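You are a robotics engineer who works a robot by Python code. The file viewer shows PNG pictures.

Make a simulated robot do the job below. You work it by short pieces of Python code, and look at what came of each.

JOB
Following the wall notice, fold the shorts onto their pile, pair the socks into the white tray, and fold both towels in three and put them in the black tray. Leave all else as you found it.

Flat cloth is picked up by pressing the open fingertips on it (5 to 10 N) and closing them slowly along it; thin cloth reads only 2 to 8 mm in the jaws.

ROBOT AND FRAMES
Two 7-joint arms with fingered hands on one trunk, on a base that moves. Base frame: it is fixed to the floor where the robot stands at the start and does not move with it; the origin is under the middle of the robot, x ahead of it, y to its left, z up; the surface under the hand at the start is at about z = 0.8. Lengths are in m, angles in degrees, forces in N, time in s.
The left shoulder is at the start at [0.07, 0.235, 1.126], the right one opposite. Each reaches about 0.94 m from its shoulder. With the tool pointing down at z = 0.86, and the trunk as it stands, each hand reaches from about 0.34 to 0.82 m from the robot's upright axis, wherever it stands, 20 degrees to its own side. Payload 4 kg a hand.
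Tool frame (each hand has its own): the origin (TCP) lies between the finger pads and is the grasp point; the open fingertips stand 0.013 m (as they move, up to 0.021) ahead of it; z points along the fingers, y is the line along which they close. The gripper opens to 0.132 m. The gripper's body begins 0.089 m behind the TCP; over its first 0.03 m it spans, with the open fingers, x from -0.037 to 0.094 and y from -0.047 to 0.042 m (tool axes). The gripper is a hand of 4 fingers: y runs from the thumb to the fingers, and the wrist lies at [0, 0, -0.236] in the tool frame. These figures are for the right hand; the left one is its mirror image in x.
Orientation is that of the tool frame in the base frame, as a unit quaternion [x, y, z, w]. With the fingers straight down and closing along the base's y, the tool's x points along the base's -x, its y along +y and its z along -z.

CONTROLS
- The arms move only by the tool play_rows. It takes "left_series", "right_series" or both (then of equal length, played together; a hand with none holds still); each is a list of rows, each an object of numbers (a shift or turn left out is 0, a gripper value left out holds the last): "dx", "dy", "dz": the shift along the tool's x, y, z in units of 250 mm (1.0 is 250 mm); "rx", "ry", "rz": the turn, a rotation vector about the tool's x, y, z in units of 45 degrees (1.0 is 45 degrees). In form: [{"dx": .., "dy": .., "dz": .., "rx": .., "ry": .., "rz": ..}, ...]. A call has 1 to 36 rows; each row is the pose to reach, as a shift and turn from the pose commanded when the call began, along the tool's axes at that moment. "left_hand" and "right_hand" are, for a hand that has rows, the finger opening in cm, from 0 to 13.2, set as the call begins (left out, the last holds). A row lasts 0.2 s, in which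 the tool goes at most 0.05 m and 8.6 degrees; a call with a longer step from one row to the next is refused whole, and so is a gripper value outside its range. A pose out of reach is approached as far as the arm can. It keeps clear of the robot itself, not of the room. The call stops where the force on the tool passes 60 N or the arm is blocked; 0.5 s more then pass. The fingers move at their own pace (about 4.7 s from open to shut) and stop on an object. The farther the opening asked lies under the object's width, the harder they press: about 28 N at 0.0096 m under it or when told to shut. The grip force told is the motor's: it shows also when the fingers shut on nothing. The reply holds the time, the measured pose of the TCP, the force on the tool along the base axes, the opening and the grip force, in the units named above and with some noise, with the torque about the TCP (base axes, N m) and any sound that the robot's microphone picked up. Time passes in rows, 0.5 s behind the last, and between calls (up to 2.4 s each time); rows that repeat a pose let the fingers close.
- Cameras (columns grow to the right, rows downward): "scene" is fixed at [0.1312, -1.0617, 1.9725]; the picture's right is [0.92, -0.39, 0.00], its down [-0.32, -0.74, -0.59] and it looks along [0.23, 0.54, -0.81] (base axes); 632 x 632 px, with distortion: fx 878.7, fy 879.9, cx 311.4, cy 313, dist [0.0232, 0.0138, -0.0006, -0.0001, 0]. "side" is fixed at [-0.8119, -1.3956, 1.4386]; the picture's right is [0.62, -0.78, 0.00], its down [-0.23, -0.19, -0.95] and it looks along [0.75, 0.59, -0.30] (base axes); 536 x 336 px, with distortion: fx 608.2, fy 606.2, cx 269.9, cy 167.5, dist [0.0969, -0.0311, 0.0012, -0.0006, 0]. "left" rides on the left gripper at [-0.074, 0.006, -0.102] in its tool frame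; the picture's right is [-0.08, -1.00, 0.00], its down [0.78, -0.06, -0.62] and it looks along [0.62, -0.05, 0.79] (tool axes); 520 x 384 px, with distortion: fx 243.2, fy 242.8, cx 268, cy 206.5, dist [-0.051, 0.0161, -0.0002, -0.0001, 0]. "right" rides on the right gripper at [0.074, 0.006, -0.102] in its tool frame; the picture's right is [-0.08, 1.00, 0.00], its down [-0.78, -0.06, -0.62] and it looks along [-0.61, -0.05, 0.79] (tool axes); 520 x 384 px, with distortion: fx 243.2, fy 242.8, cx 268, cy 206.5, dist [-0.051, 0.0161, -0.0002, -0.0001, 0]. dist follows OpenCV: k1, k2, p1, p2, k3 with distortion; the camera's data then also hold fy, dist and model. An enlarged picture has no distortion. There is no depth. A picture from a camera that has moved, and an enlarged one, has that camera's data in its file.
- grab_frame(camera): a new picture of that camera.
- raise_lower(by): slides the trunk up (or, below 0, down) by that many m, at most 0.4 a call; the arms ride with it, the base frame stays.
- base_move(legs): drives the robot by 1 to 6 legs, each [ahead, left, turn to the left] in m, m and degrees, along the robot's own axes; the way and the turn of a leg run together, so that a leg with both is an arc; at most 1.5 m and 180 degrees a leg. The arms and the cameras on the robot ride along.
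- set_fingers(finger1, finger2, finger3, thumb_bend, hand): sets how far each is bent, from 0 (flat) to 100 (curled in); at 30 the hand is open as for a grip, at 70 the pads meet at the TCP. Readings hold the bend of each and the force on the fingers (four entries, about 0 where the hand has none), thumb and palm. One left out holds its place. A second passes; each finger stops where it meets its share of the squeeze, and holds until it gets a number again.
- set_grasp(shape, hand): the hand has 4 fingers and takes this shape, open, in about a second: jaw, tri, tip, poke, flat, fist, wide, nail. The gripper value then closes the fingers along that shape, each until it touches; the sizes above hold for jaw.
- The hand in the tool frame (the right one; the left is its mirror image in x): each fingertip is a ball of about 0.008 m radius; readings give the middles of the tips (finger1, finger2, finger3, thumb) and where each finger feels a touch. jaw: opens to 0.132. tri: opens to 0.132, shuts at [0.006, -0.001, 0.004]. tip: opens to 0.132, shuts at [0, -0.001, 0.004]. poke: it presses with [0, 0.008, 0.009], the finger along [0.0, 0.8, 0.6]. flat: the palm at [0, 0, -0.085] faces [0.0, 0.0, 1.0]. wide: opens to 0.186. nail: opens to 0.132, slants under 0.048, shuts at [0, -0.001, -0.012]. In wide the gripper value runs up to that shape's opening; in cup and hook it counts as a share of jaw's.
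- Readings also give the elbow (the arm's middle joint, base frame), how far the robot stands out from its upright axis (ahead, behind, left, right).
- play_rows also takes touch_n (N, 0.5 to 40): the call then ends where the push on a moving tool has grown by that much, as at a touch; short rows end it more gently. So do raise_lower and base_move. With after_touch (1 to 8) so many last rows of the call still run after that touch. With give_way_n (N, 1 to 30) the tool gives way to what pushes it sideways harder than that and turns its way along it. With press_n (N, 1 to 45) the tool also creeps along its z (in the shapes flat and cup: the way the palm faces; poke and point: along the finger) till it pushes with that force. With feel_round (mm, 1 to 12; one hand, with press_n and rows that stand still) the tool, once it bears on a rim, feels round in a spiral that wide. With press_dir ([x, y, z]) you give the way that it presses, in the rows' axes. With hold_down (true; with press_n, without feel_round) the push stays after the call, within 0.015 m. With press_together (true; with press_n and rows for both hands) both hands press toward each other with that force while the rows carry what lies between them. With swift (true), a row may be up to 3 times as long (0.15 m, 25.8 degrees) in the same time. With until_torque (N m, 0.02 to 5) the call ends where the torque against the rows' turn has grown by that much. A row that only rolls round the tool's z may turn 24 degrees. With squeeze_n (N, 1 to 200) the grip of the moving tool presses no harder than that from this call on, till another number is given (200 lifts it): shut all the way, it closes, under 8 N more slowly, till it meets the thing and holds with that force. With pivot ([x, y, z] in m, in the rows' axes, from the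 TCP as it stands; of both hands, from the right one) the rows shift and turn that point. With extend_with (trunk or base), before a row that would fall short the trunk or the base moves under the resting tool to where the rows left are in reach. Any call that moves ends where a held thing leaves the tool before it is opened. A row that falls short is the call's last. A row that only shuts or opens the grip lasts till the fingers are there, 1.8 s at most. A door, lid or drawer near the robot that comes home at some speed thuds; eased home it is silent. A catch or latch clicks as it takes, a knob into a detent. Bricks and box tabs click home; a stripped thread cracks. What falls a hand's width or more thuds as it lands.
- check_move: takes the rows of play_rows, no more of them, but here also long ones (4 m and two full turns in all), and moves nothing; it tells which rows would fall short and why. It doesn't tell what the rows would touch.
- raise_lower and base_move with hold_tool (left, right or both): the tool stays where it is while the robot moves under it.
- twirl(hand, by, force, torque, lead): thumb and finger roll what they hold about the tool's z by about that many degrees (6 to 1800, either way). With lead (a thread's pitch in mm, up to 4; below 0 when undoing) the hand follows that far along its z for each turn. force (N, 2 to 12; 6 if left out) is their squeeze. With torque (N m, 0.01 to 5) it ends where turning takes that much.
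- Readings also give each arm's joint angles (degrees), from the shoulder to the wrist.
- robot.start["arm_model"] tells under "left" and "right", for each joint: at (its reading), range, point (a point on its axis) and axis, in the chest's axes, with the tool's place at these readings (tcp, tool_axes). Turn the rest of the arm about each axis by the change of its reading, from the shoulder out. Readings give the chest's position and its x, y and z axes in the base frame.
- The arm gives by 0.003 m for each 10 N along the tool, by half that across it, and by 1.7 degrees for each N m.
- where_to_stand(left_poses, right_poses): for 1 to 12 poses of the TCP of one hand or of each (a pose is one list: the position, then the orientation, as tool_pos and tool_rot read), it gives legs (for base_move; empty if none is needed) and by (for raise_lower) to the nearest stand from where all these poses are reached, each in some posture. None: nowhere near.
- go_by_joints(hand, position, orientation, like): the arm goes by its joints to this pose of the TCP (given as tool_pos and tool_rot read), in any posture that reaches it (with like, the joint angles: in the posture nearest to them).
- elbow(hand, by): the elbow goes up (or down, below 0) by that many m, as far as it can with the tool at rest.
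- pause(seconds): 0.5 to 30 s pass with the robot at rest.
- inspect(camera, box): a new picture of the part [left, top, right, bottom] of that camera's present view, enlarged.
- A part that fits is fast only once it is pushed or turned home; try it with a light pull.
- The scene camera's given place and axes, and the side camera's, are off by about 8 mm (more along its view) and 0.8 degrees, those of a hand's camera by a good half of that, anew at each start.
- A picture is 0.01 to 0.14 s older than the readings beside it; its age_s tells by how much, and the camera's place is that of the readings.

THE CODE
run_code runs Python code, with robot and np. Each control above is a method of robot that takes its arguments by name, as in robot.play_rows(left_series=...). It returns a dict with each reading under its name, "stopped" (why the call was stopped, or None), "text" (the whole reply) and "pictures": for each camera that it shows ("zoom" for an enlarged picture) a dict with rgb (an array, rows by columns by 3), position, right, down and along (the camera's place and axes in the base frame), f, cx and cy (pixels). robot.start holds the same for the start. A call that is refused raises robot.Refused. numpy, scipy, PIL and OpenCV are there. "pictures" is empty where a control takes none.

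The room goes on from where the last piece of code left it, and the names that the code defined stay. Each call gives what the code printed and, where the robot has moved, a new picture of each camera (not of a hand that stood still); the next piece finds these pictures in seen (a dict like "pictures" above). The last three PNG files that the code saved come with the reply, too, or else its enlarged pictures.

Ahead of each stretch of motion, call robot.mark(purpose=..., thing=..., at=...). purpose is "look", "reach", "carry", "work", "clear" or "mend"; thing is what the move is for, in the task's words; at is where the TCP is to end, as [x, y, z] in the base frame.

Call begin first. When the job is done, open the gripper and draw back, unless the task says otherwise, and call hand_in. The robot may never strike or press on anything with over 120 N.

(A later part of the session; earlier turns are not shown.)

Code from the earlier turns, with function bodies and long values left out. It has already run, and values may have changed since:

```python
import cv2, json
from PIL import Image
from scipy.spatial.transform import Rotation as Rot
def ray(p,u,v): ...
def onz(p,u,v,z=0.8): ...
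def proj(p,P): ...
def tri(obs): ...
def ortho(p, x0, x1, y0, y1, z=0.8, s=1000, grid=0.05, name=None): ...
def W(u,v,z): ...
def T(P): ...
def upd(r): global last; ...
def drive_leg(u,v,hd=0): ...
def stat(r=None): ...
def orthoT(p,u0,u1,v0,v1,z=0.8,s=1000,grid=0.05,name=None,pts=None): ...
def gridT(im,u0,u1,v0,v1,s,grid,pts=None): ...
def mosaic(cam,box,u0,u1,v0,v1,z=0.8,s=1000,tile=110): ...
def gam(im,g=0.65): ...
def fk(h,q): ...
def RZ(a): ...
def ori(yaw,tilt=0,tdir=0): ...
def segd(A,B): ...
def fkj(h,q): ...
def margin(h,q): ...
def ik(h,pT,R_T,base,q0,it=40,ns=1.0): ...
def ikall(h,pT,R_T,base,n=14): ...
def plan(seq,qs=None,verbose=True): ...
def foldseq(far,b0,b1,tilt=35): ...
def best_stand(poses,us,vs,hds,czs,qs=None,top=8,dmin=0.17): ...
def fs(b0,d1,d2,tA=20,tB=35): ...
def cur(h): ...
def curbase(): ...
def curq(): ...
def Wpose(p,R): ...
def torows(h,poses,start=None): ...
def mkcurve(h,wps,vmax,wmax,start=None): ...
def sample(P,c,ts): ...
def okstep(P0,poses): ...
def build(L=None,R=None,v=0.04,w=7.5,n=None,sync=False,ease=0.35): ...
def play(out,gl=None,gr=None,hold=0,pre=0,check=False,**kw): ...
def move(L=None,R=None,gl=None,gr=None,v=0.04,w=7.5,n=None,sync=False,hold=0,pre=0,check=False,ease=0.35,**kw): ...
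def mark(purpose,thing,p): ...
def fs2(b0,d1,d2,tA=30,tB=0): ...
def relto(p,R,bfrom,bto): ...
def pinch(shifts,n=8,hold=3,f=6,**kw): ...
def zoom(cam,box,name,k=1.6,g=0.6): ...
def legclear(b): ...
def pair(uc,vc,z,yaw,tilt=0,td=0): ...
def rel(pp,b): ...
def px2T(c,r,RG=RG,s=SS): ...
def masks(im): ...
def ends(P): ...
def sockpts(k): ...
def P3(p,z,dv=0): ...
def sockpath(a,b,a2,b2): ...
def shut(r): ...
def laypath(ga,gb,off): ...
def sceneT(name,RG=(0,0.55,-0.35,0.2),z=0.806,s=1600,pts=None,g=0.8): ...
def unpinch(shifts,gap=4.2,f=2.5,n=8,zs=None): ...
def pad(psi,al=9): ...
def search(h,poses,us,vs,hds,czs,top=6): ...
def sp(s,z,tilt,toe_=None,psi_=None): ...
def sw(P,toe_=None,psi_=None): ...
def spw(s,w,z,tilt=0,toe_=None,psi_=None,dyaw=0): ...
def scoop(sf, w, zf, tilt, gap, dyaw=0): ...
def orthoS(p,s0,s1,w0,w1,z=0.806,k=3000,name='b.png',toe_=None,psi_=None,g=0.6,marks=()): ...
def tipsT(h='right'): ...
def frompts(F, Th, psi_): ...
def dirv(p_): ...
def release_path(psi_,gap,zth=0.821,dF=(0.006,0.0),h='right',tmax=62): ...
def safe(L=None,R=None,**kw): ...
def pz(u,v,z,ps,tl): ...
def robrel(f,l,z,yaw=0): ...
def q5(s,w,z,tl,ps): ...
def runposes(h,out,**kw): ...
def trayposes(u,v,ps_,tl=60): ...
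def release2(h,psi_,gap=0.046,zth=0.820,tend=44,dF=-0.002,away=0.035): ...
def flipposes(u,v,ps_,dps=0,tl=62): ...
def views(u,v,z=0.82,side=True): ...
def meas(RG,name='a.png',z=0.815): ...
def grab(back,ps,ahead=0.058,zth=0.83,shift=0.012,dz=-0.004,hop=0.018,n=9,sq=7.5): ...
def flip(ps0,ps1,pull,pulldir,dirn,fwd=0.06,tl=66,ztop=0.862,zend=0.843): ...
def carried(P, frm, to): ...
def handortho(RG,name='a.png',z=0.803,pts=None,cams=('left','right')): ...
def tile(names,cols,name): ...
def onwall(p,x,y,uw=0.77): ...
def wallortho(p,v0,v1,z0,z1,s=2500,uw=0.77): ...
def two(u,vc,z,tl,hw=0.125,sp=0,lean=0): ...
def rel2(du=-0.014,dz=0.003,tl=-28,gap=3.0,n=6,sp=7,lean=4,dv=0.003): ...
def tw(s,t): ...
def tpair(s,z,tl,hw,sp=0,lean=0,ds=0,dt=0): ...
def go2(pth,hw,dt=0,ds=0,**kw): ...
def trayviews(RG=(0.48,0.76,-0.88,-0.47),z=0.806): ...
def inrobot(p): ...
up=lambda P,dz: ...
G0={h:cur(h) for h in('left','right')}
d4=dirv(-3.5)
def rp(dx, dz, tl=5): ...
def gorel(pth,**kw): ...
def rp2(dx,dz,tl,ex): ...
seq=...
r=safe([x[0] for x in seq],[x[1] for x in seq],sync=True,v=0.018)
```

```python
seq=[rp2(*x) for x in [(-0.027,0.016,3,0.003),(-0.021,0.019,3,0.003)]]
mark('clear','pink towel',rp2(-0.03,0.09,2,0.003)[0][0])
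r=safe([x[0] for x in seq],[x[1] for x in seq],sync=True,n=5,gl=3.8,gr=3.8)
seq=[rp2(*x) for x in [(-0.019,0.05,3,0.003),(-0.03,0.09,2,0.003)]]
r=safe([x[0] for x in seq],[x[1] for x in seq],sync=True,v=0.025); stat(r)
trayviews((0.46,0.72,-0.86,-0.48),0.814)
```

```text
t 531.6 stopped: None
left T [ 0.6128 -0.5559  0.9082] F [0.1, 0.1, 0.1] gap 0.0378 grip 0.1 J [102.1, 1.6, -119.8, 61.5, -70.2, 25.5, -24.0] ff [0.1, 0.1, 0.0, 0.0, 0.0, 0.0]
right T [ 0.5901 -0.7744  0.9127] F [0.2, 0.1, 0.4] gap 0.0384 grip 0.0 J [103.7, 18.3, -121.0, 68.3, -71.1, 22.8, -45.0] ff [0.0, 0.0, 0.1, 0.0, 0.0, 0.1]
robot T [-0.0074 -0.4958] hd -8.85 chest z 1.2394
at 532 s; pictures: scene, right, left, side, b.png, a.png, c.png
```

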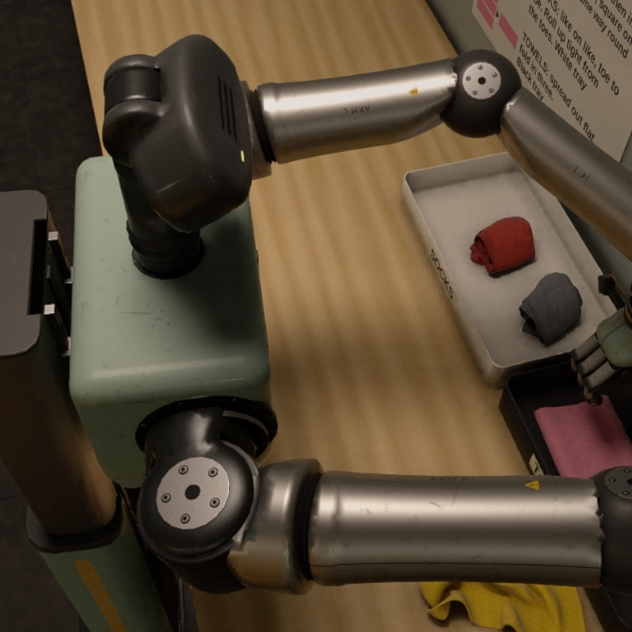

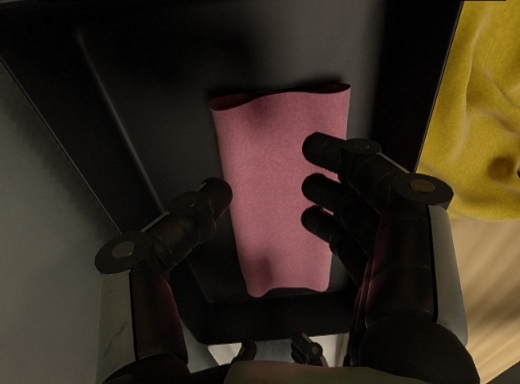

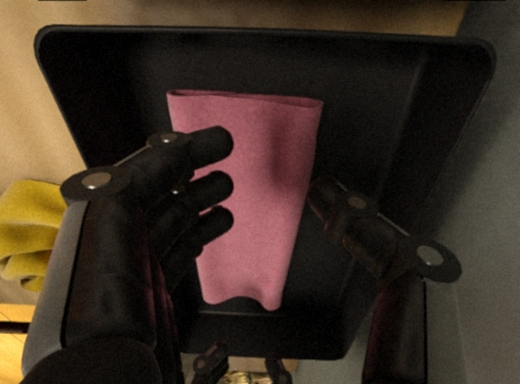

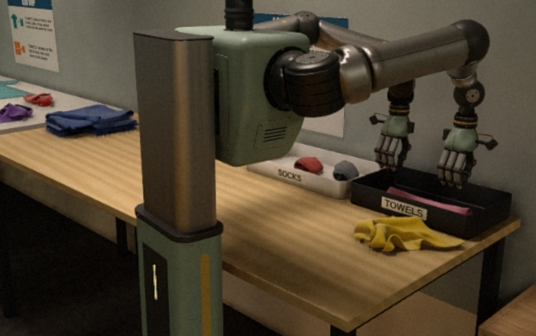

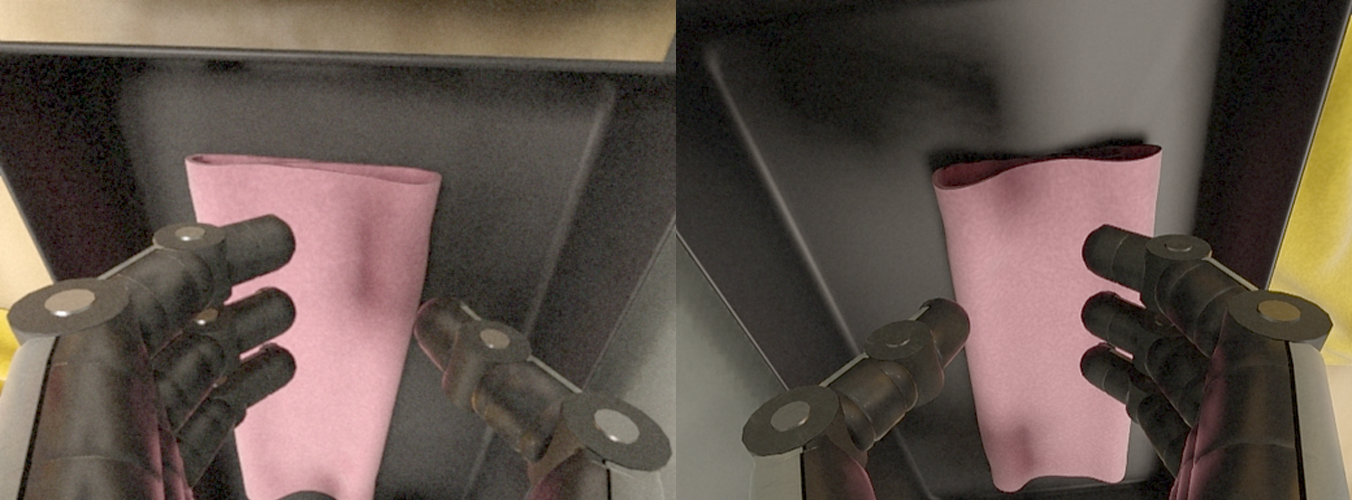

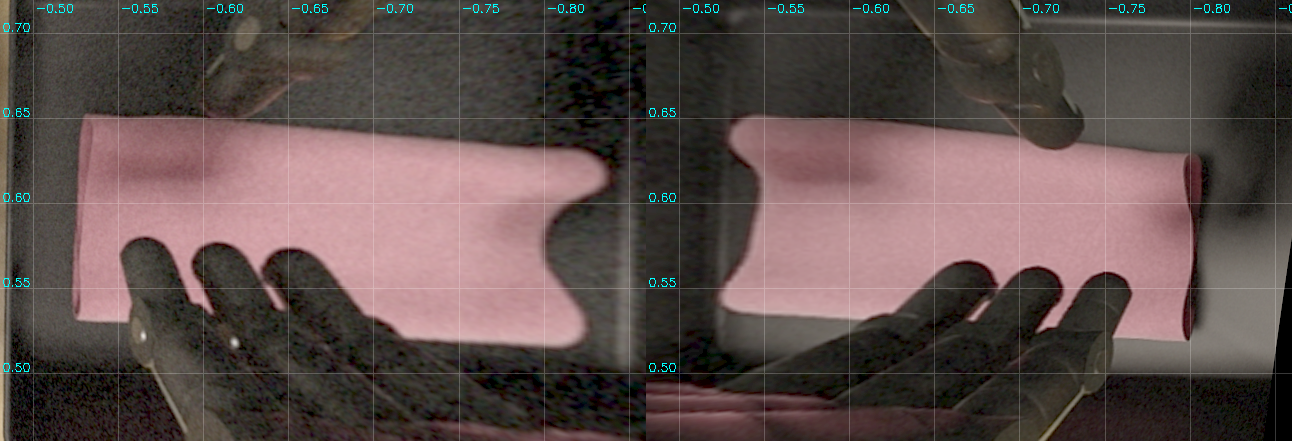

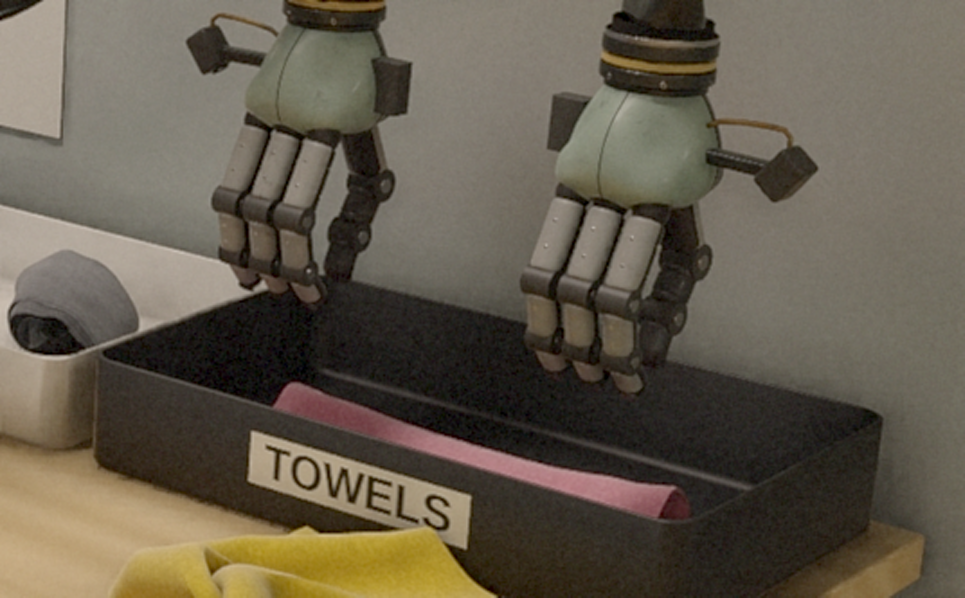

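```python
ims=[]
for c,box in (('left',[160,75,330,120]),('right',[200,70,360,125])):
    z=robot.inspect(camera=c,box=box)['pictures']['zoom']; H=z['rgb'].shape[0]
    im=gam(z['rgb'][H//4:3*H//4],0.45); ims.append(cv2.resize(im,(1240,int(1240*im.shape[0]/im.shape[1])),interpolation=cv2.INTER_CUBIC))
Image.fromarray(np.vstack(ims)).save('a.png')
zoom('side',[345,195,475,265],'b.png',k=2.2)
```

```text
at 532 s; pictures: a.png, b.png
```

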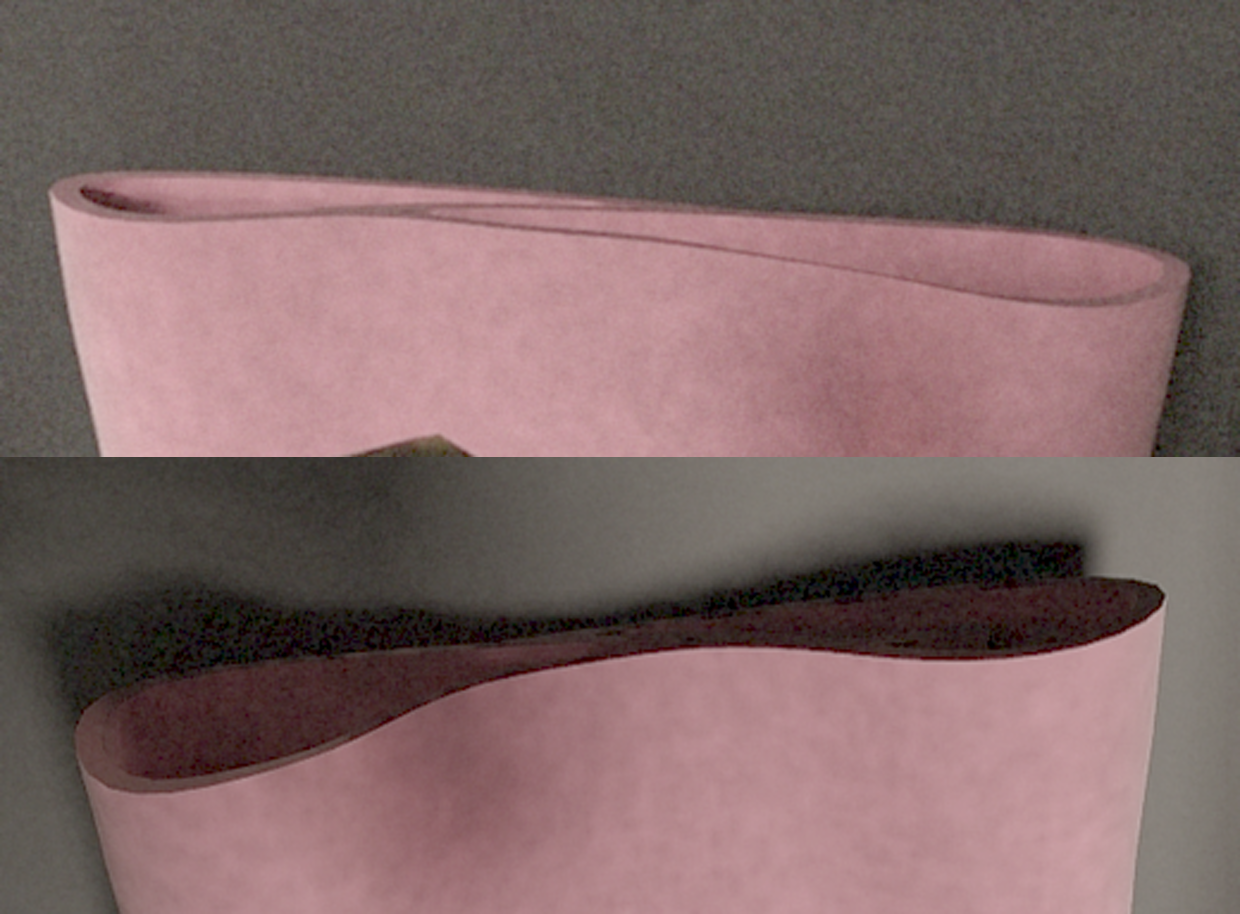

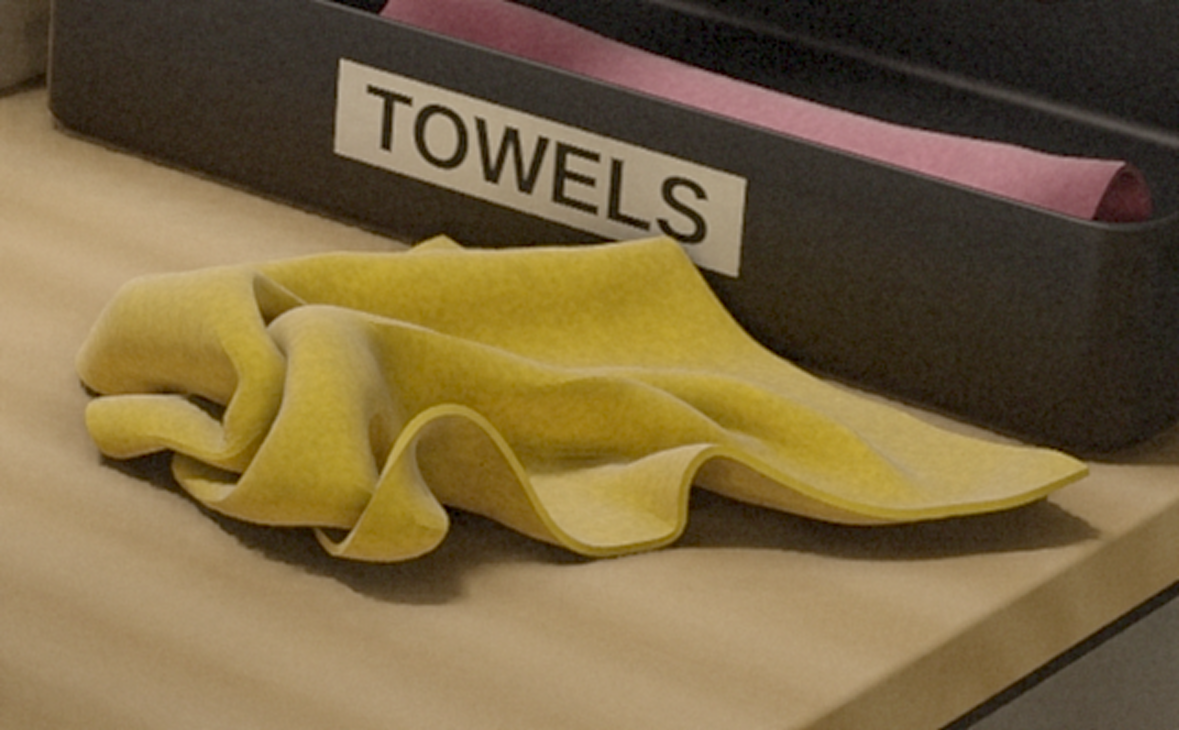

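```python
b=curbase(); print(b)
HL=pz(0.452,-0.666,0.90,70,0); HR=pz(0.440,-0.864,0.90,-62,0)
plan([(b,HL,HR),(b,pz(0.452,-0.666,0.82,70,1),pz(0.440,-0.864,0.82,-62,1)),(b,pz(0.43,-0.63,1.0,60,0),pz(0.41,-0.85,1.0,-70,0)),(b,pz(0.43,-0.56,1.14,60,0),pz(0.40,-0.78,1.14,-70,0))],qs=curq())
print(move([HL],[HR],check=True,sync=True)[:400])
S5=(-0.295,-0.451,-8.85)
def rf(x,y,z,ps,tl,st=S5,lean=0):
    P=pz(0,0,z,ps,tl); Rm=Rot.from_rotvec([0,np.radians(lean),0]).as_matrix()@P[1]
    return (np.r_[np.array(st[:2])+x*dirv(st[2])[:2]+y*dirv(st[2]+90)[:2],z],RZ(st[2])@Rm)
for cz in (1.24,1.30):
    plan([(S5+(cz,),rf(x,0.115,z,70,0,lean=ln),rf(x,-0.115,z,-62,0,lean=ln)) for x,z,ln in[(0.44,1.14,0),(0.38,1.14,0),(0.38,1.11,0),(0.46,1.02,0),(0.56,0.92,0),(0.665,0.825,0)]],qs=curq())
```

```text
(np.float64(-0.00692394602605766), np.float64(-0.49801381403674766), np.float64(-8.85), np.float64(1.2394))
(np.float64(-0.00692394602605766), np.float64(-0.49801381403674766), np.float64(-8.85), np.float64(1.2394))  l m=15 q=[105, -8, -115, 83, -64, 18, 81] el=[0.41, -0.4, 1.32] r m=16 q=[110, 49, -124, 107, -68, 8, 19] el=[0.22, -1.02, 1.31] d=0.20
(np.float64(-0.00692394602605766), np.float64(-0.49801381403674766), np.float64(-8.85), np.float64(1.2394))  l m=14 q=[95, -9, -118, 78, -62, 10, 77] el=[0.42, -0.4, 1.25] r m=20 q=[98, 48, -121, 101, -64, 1, 15] el=[0.24, -1.01, 1.26] d=0.20
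(np.float64(-0.00692394602605766), np.float64(-0.49801381403674766), np.float64(-8.85), np.float64(1.2394))  l m=21 q=[122, -2, -115, 98, -60, 28, 79] el=[0.39, -0.36, 1.41] r m=12 q=[130, 49, -129, 117, -72, 19, 33] el=[0.18, -1.01, 1.38] d=0.22
(np.float64(-0.00692394602605766), np.float64(-0.49801381403674766), np.float64(-8.85), np.float64(1.2394))  l m=24 q=[142, 9, -116, 105, -60, 46, 75] el=[0.32, -0.28, 1.51] r m=12 q=[149, 37, -129, 117, -72, 41, 42] el=[0.16, -0.95, 1.48] d=0.21
every row is in reach
left fingertips at the last pose, as now bent (base frame): [[0.57, -0.725, 0.896], [0.59, -0.735, 0.896], [0.611, -0.745, 0.896], [0.615, -0.686, 0.898]]
right fingertips at the last pose, as now bent (base frame): [[0.538, -0.891, 0.895], [0.56, -0.882, 0.895], [0.581, -0.874, 0.895], [0.58, -0.933, 0.897]]
(-0.295, -0.451, -8.85, 1.24)  l m=18 q=[145, 25, -120, 115, -66, 43, 66] el=[0.02, -0.14, 1.5] r m=18 q=[145, 25, -120, 115, -66, 42, 57] el=[-0.09, -0.85, 1.5] d=0.22
(-0.295, -0.451, -8.85, 1.24)  l m=18 q=[147, 29, -115, 126, -65, 43, 76] el=[0.01, -0.11, 1.5] r m=17 q=[147, 30, -115, 127, -65, 43, 67] el=[-0.11, -0.87, 1.5] d=0.23
(-0.295, -0.451, -8.85, 1.24)  l m=16 q=[144, 29, -115, 128, -63, 38, 78] el=[0.02, -0.11, 1.49] r m=15 q=[144, 30, -116, 129, -63, 38, 69] el=[-0.09, -0.87, 1.49] d=0.23
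(-0.295, -0.451, -8.85, 1.24)  l m=22 q=[129, 24, -123, 116, -62, 26, 68] el=[0.09, -0.15, 1.43] r m=22 q=[129, 25, -123, 116, -62, 25, 59] el=[-0.02, -0.85, 1.43] d=0.23
(-0.295, -0.451, -8.85, 1.24)  l m=22 q=[111, 18, -125, 91, -62, 19, 52] el=[0.14, -0.2, 1.34] r m=22 q=[111, 18, -125, 91, -62, 19, 44] el=[0.04, -0.83, 1.35] d=0.21
(-0.295, -0.451, -8.85, 1.24)  l m=21 q=[92, 3, -126, 47, -63, 25, 29] el=[0.15, -0.29, 1.23] r m=21 q=[92, 4, -126, 48, -63, 25, 21] el=[0.08, -0.74, 1.23] d=0.19
(-0.295, -0.451, -8.85, 1.3)  l m=19 q=[137, 26, -119, 118, -65, 33, 69] el=[0.06, -0.14, 1.53] r m=19 q=[136, 27, -119, 119, -65, 33, 60] el=[-0.06, -0.86, 1.53] d=0.23
(-0.295, -0.451, -8.85, 1.3)  l m=14 q=[140, 29, -116, 130, -62, 33, 79] el=[0.04, -0.12, 1.53] r m=14 q=[140, 30, -116, 130, -62, 33, 71] el=[-0.08, -0.87, 1.53] d=0.23
(-0.295, -0.451, -8.85, 1.3)  l m=13 q=[136, 28, -117, 131, -61, 28, 80] el=[0.06, -0.12, 1.52] r m=12 q=[136, 29, -118, 132, -61, 28, 72] el=[-0.06, -0.87, 1.52] d=0.23
(-0.295, -0.451, -8.85, 1.3)  l m=23 q=[120, 24, -123, 116, -61, 17, 68] el=[0.11, -0.15, 1.45] r m=23 q=[120, 25, -123, 116, -61, 17, 59] el=[0.0, -0.86, 1.45] d=0.23
(-0.295, -0.451, -8.85, 1.3)  l m=23 q=[103, 18, -123, 88, -61, 13, 50] el=[0.15, -0.2, 1.36] r m=23 q=[102, 18, -123, 88, -61, 13, 41] el=[0.05, -0.83, 1.36] d=0.22
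(-0.295, -0.451, -8.85, 1.3)  l m=20 q=[83, -1, -127, 36, -61, 24, 25] el=[0.14, -0.31, 1.24] r m=21 q=[83, 0, -126, 36, -61, 24, 17] el=[0.08, -0.72, 1.24] d=0.18
at 532 s; pictures: scene, side
```

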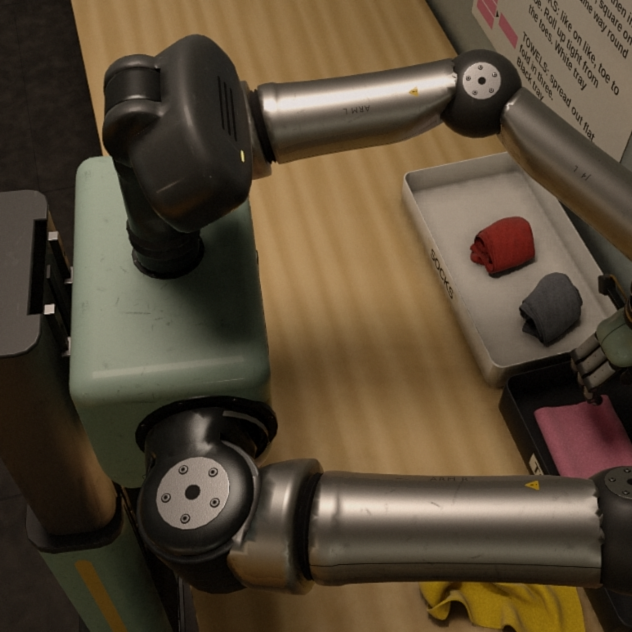

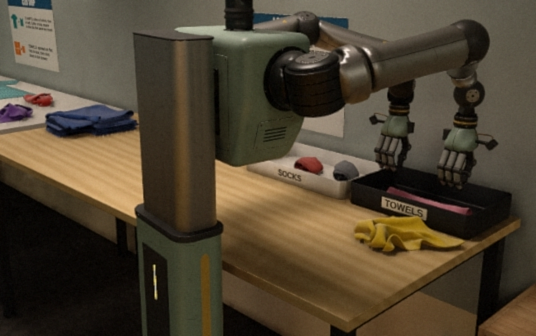

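```python
HL=pz(0.448,-0.666,0.895,70,1); HR=pz(0.436,-0.862,0.895,-62,1)
ML=pz(0.52,-0.615,0.915,35,1); MR=pz(0.50,-0.825,0.917,-35,1)
mark('reach','yellow towel',HL[0])
r=safe([ML,HL],[MR,HR],sync=True,gl=3.6,gr=3.6); stat(r)
handortho((0.34,0.54,-0.94,-0.60),'a.png',z=0.803)
ims=[]
for c in('left','right'):
    zz=robot.inspect(camera=c,box=[110,20,410,245])['pictures']['zoom']; globals()['z_'+c]=zz
    ims.append(cv2.resize(gam(zz['rgb'],0.6),None,fx=1.4,fy=1.4,interpolation=cv2.INTER_CUBIC))
Image.fromarray(np.hstack(ims)).save('b.png')
zs=zoom('side',[345,170,485,265],'c.png',k=2)
```

```text
t 535.1 stopped: None
left T [ 0.4466 -0.6658  0.8956] F [0.4, 0.3, 0.1] gap 0.0362 grip 0.1 J [101.2, -4.7, -109.6, 85.1, -69.1, 12.9, 79.3] ff [0.0, 0.0, 0.1, 0.0, 0.1, 0.1]
right T [ 0.4363 -0.8628  0.8947] F [0.0, 0.3, 0.6] gap 0.0364 grip 0.1 J [106.9, 50.4, -118.8, 107.2, -71.4, 6.3, 17.7] ff [0.0, 0.0, 0.0, 0.0, 0.1, 0.0]
robot T [-0.0074 -0.4958] hd -8.85 chest z 1.2385
at 535 s; pictures: scene, right, left, side, a.png, b.png, c.png
```

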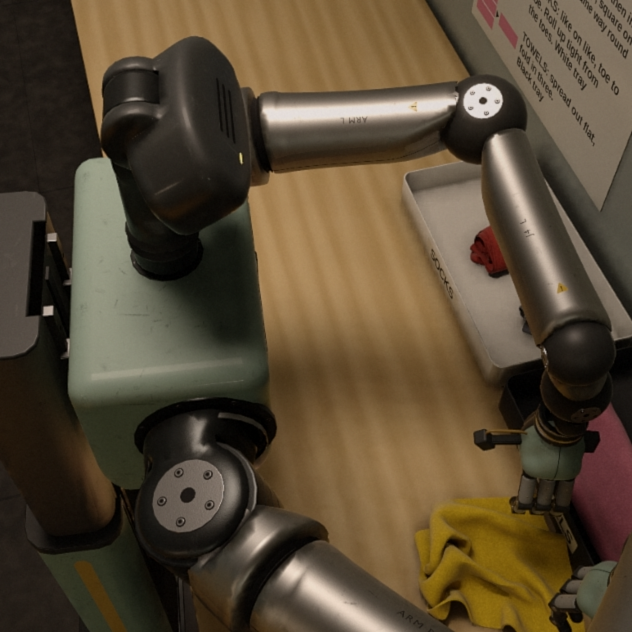

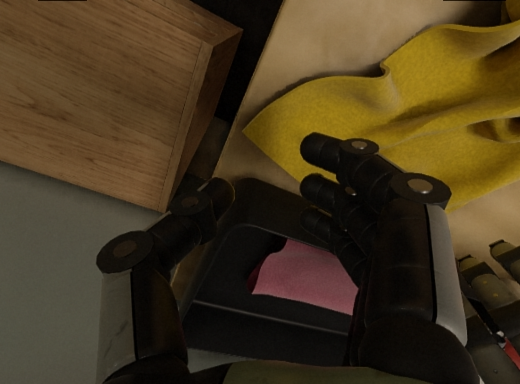

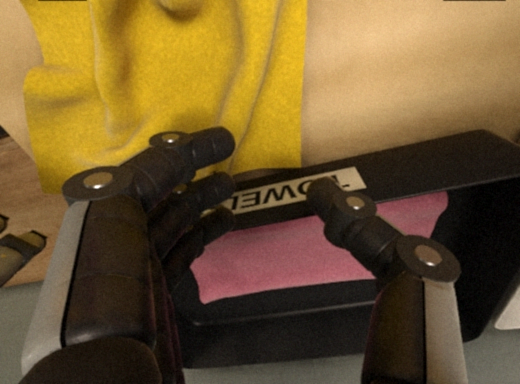

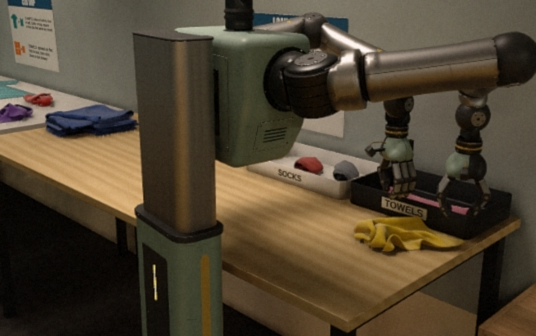

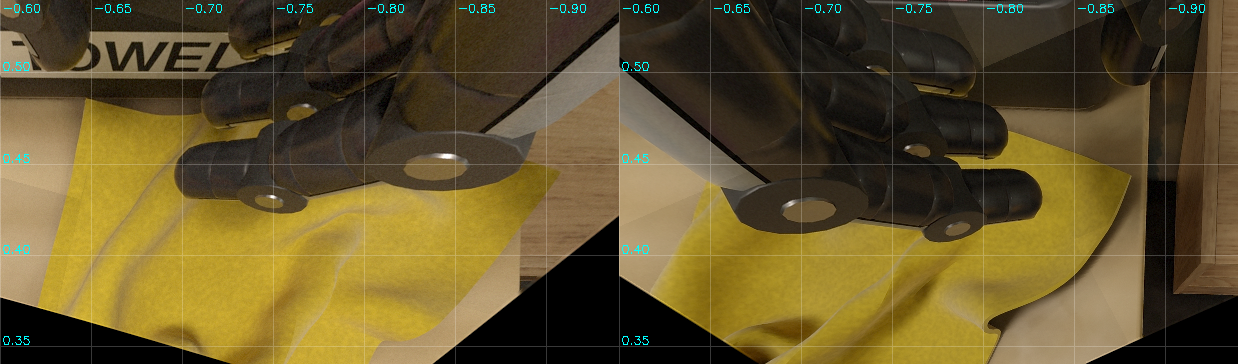

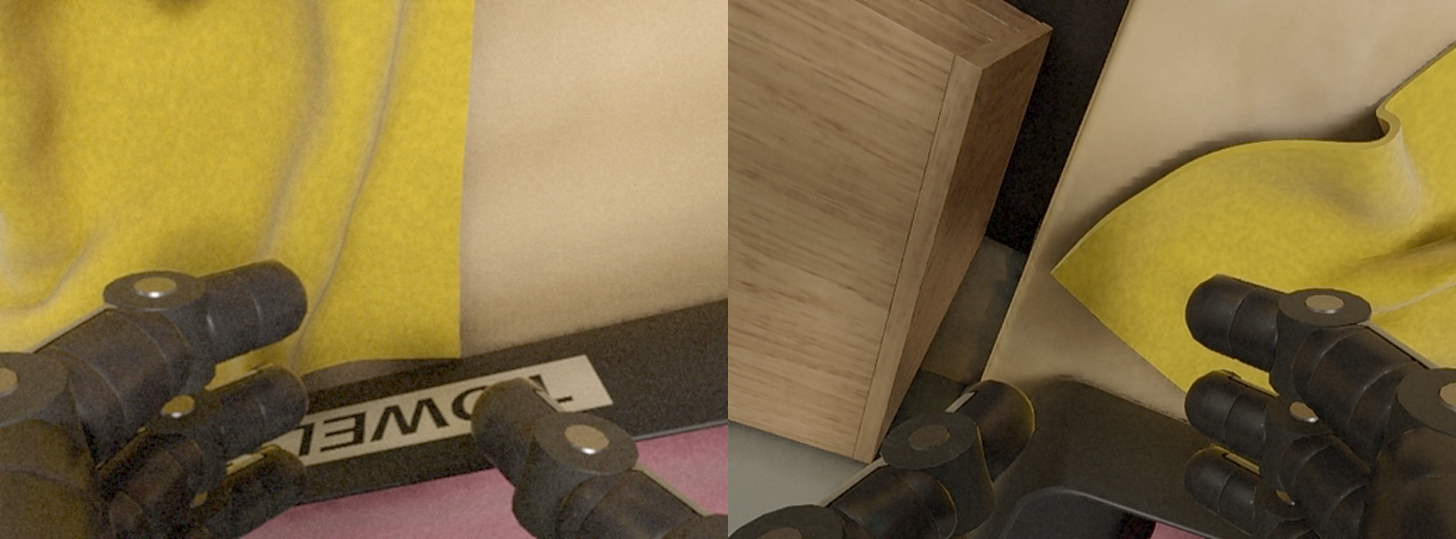

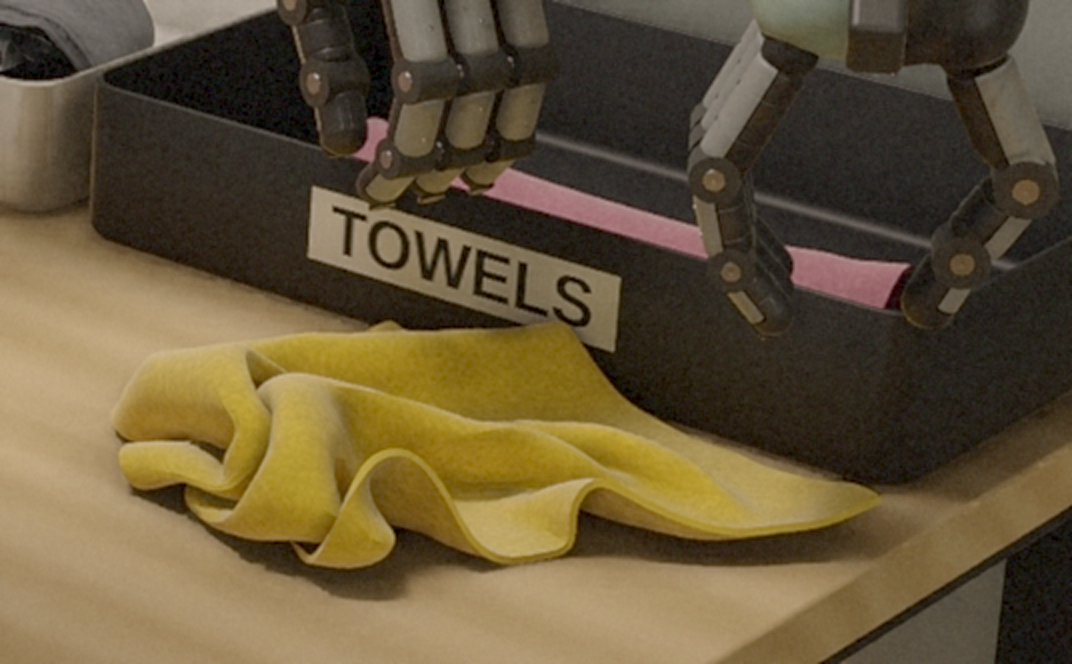

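```python
k=1/1.4; Wz=z_left['rgb'].shape[1]*1.4
print('C',np.round(T(onz(z_left,461*k,358*k,0.803)),4),np.round(T(onz(z_left,466*k,150*k,0.803)),4),'wall',np.round(T(onz(z_left,600*k,330*k,0.80)),4),'rim',np.round(T(onz(z_left,690*k,428*k,0.87)),4))
X,e=tri([(z_right,(1052-Wz)*k,273*k),(seen['left'],44,193)]); print('D',np.round(T(X),4),e)
PL=pz(0.444,-0.6525,0.8205,76,1); PR=pz(0.432,-0.860,0.8215,-68,0)
mark('reach','yellow towel',PL[0])
r=safe([up(PL,0.03),PL],[up(PR,0.03),PR],sync=True,v=0.025,gl=3.2,gr=3.6)
if r is not None:
    r=play({h:[cur(h)]*4 for h in('left','right')},press_n=5); stat(r)
    ims=[]
    for c in('left','right'):
        zz=robot.inspect(camera=c,box=[130,80,400,280])['pictures']['zoom']
        ims.append(cv2.resize(gam(zz['rgb'],0.6),None,fx=1.4,fy=1.4,interpolation=cv2.INTER_CUBIC))
    Image.fromarray(np.hstack(ims)).save('b.png')
    zs=zoom('side',[345,170,485,265],'c.png',k=2)
```

```text
C [ 0.4867 -0.6467  0.803 ] [ 0.4157 -0.6315  0.803 ] wall [ 0.4902 -0.5938  0.8   ] rim [ 0.4865 -0.5887  0.87  ]
D [ 0.4382 -0.8818  0.8208] [0.0014881213385822532, 0.0014881213385825368]
t 538.3 stopped: None
left T [ 0.4448 -0.6532  0.8167] F [0.0, -0.3, 4.3] gap 0.033 grip 0.0 J [92.6, -4.5, -113.9, 82.8, -65.1, 5.4, 82.8] ff [0.0, 0.0, 0.0, 0.1, 0.0, 0.0]
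right T [ 0.4317 -0.8602  0.816 ] F [0.2, 0.6, 2.1] gap 0.0364 grip 0.1 J [97.9, 47.6, -121.7, 103.5, -63.9, -0.7, 23.5] ff [0.0, 0.0, 0.0, 0.0, 0.0, 0.0]
robot T [-0.0074 -0.4957] hd -8.85 chest z 1.2387
at 538 s; pictures: scene, right, left, side, b.png, c.png
```

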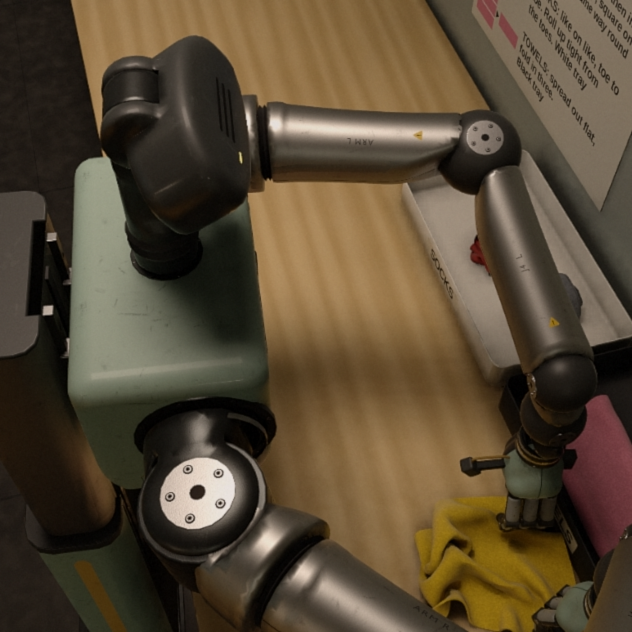

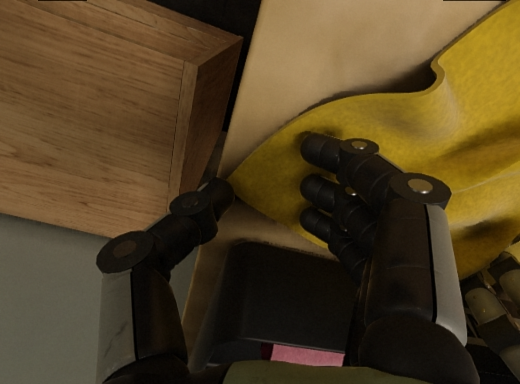

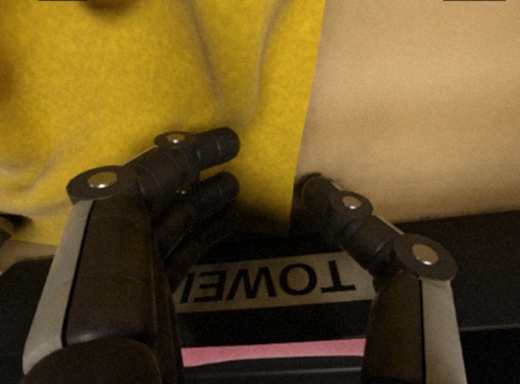

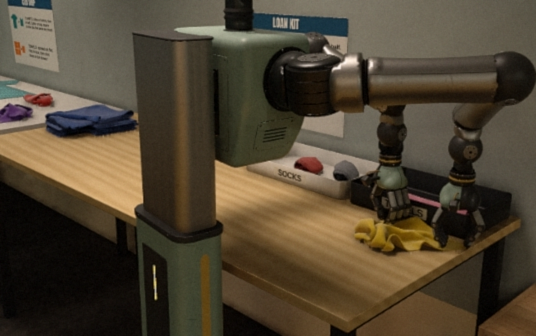

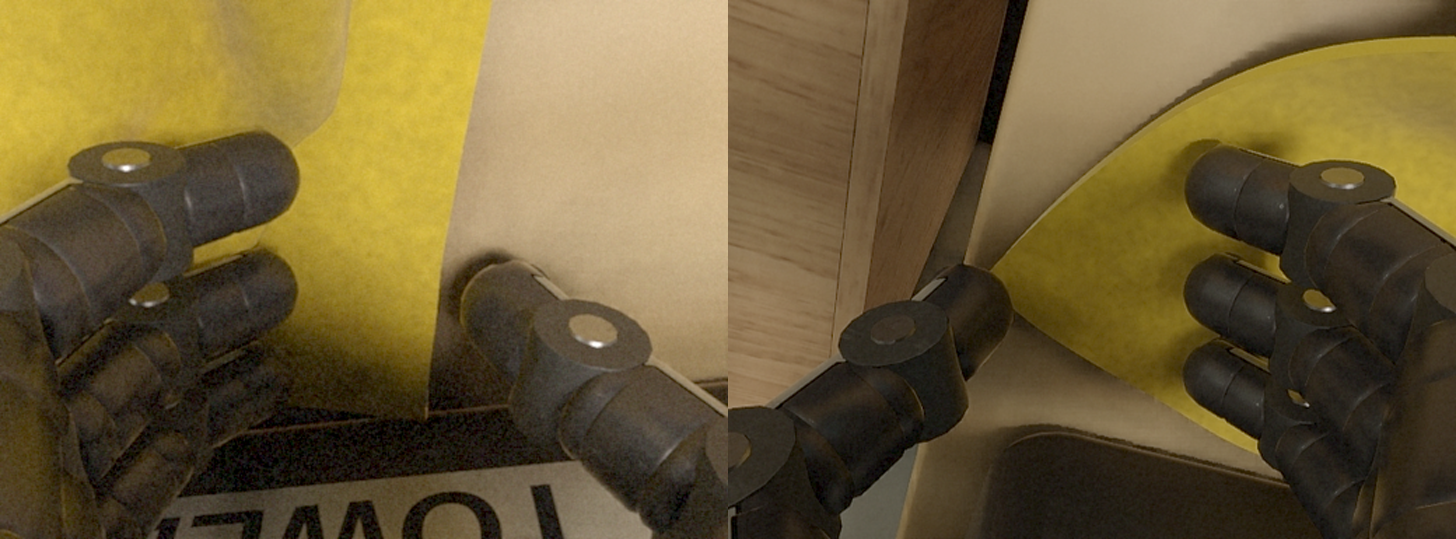

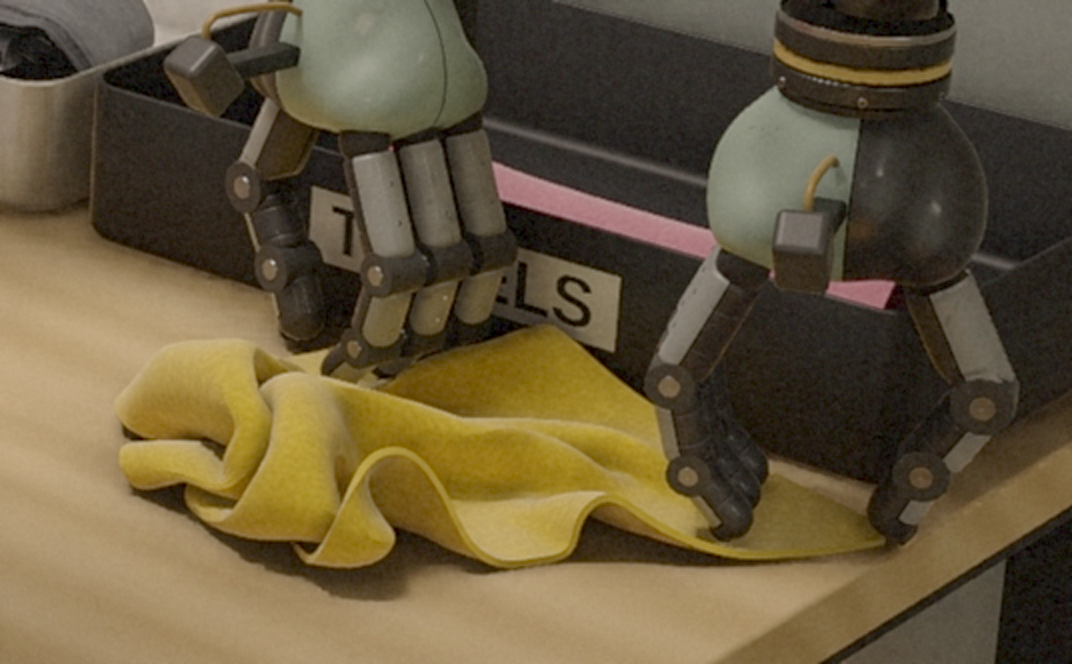

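```python
mark('work','yellow towel',cur('left')[0])
r=pinch({'left':[0,0,0],'right':[0,0,0]},n=7,hold=2,f=6,squeeze_n=7); stat(r); print(shut(r))
def hz(box=[130,80,400,280]):
    ims=[]
    for c in('left','right'):
        zz=robot.inspect(camera=c,box=box)['pictures']['zoom']; globals()['z_'+c]=zz
        ims.append(cv2.resize(gam(zz['rgb'],0.6),None,fx=1.4,fy=1.4,interpolation=cv2.INTER_CUBIC))
    Image.fromarray(np.hstack(ims)).save('b.png')
hz(); zs=zoom('side',[345,170,485,265],'c.png',k=2)
```

```text
t 542.8 stopped: None
left T [ 0.4443 -0.6532  0.8174] F [-0.3, 0.0, 7.2] gap 0.0 grip 6.9 J [92.6, -4.5, -113.8, 82.8, -65.3, 5.3, 82.9] ff [0.1, 0.1, 0.1, 0.0, 0.0, 0.0]
right T [ 0.432  -0.86    0.8174] F [0.4, 0.4, 5.3] gap 0.0 grip 6.9 J [98.0, 47.6, -121.5, 103.5, -64.1, -0.6, 23.5] ff [0.0, 0.0, 0.0, 0.1, 0.0, 0.0]
robot T [-0.0074 -0.4958] hd -8.85 chest z 1.2387
{'left': 0.0138, 'right': 0.0134}
at 543 s; pictures: scene, right, left, side, b.png, c.png
```

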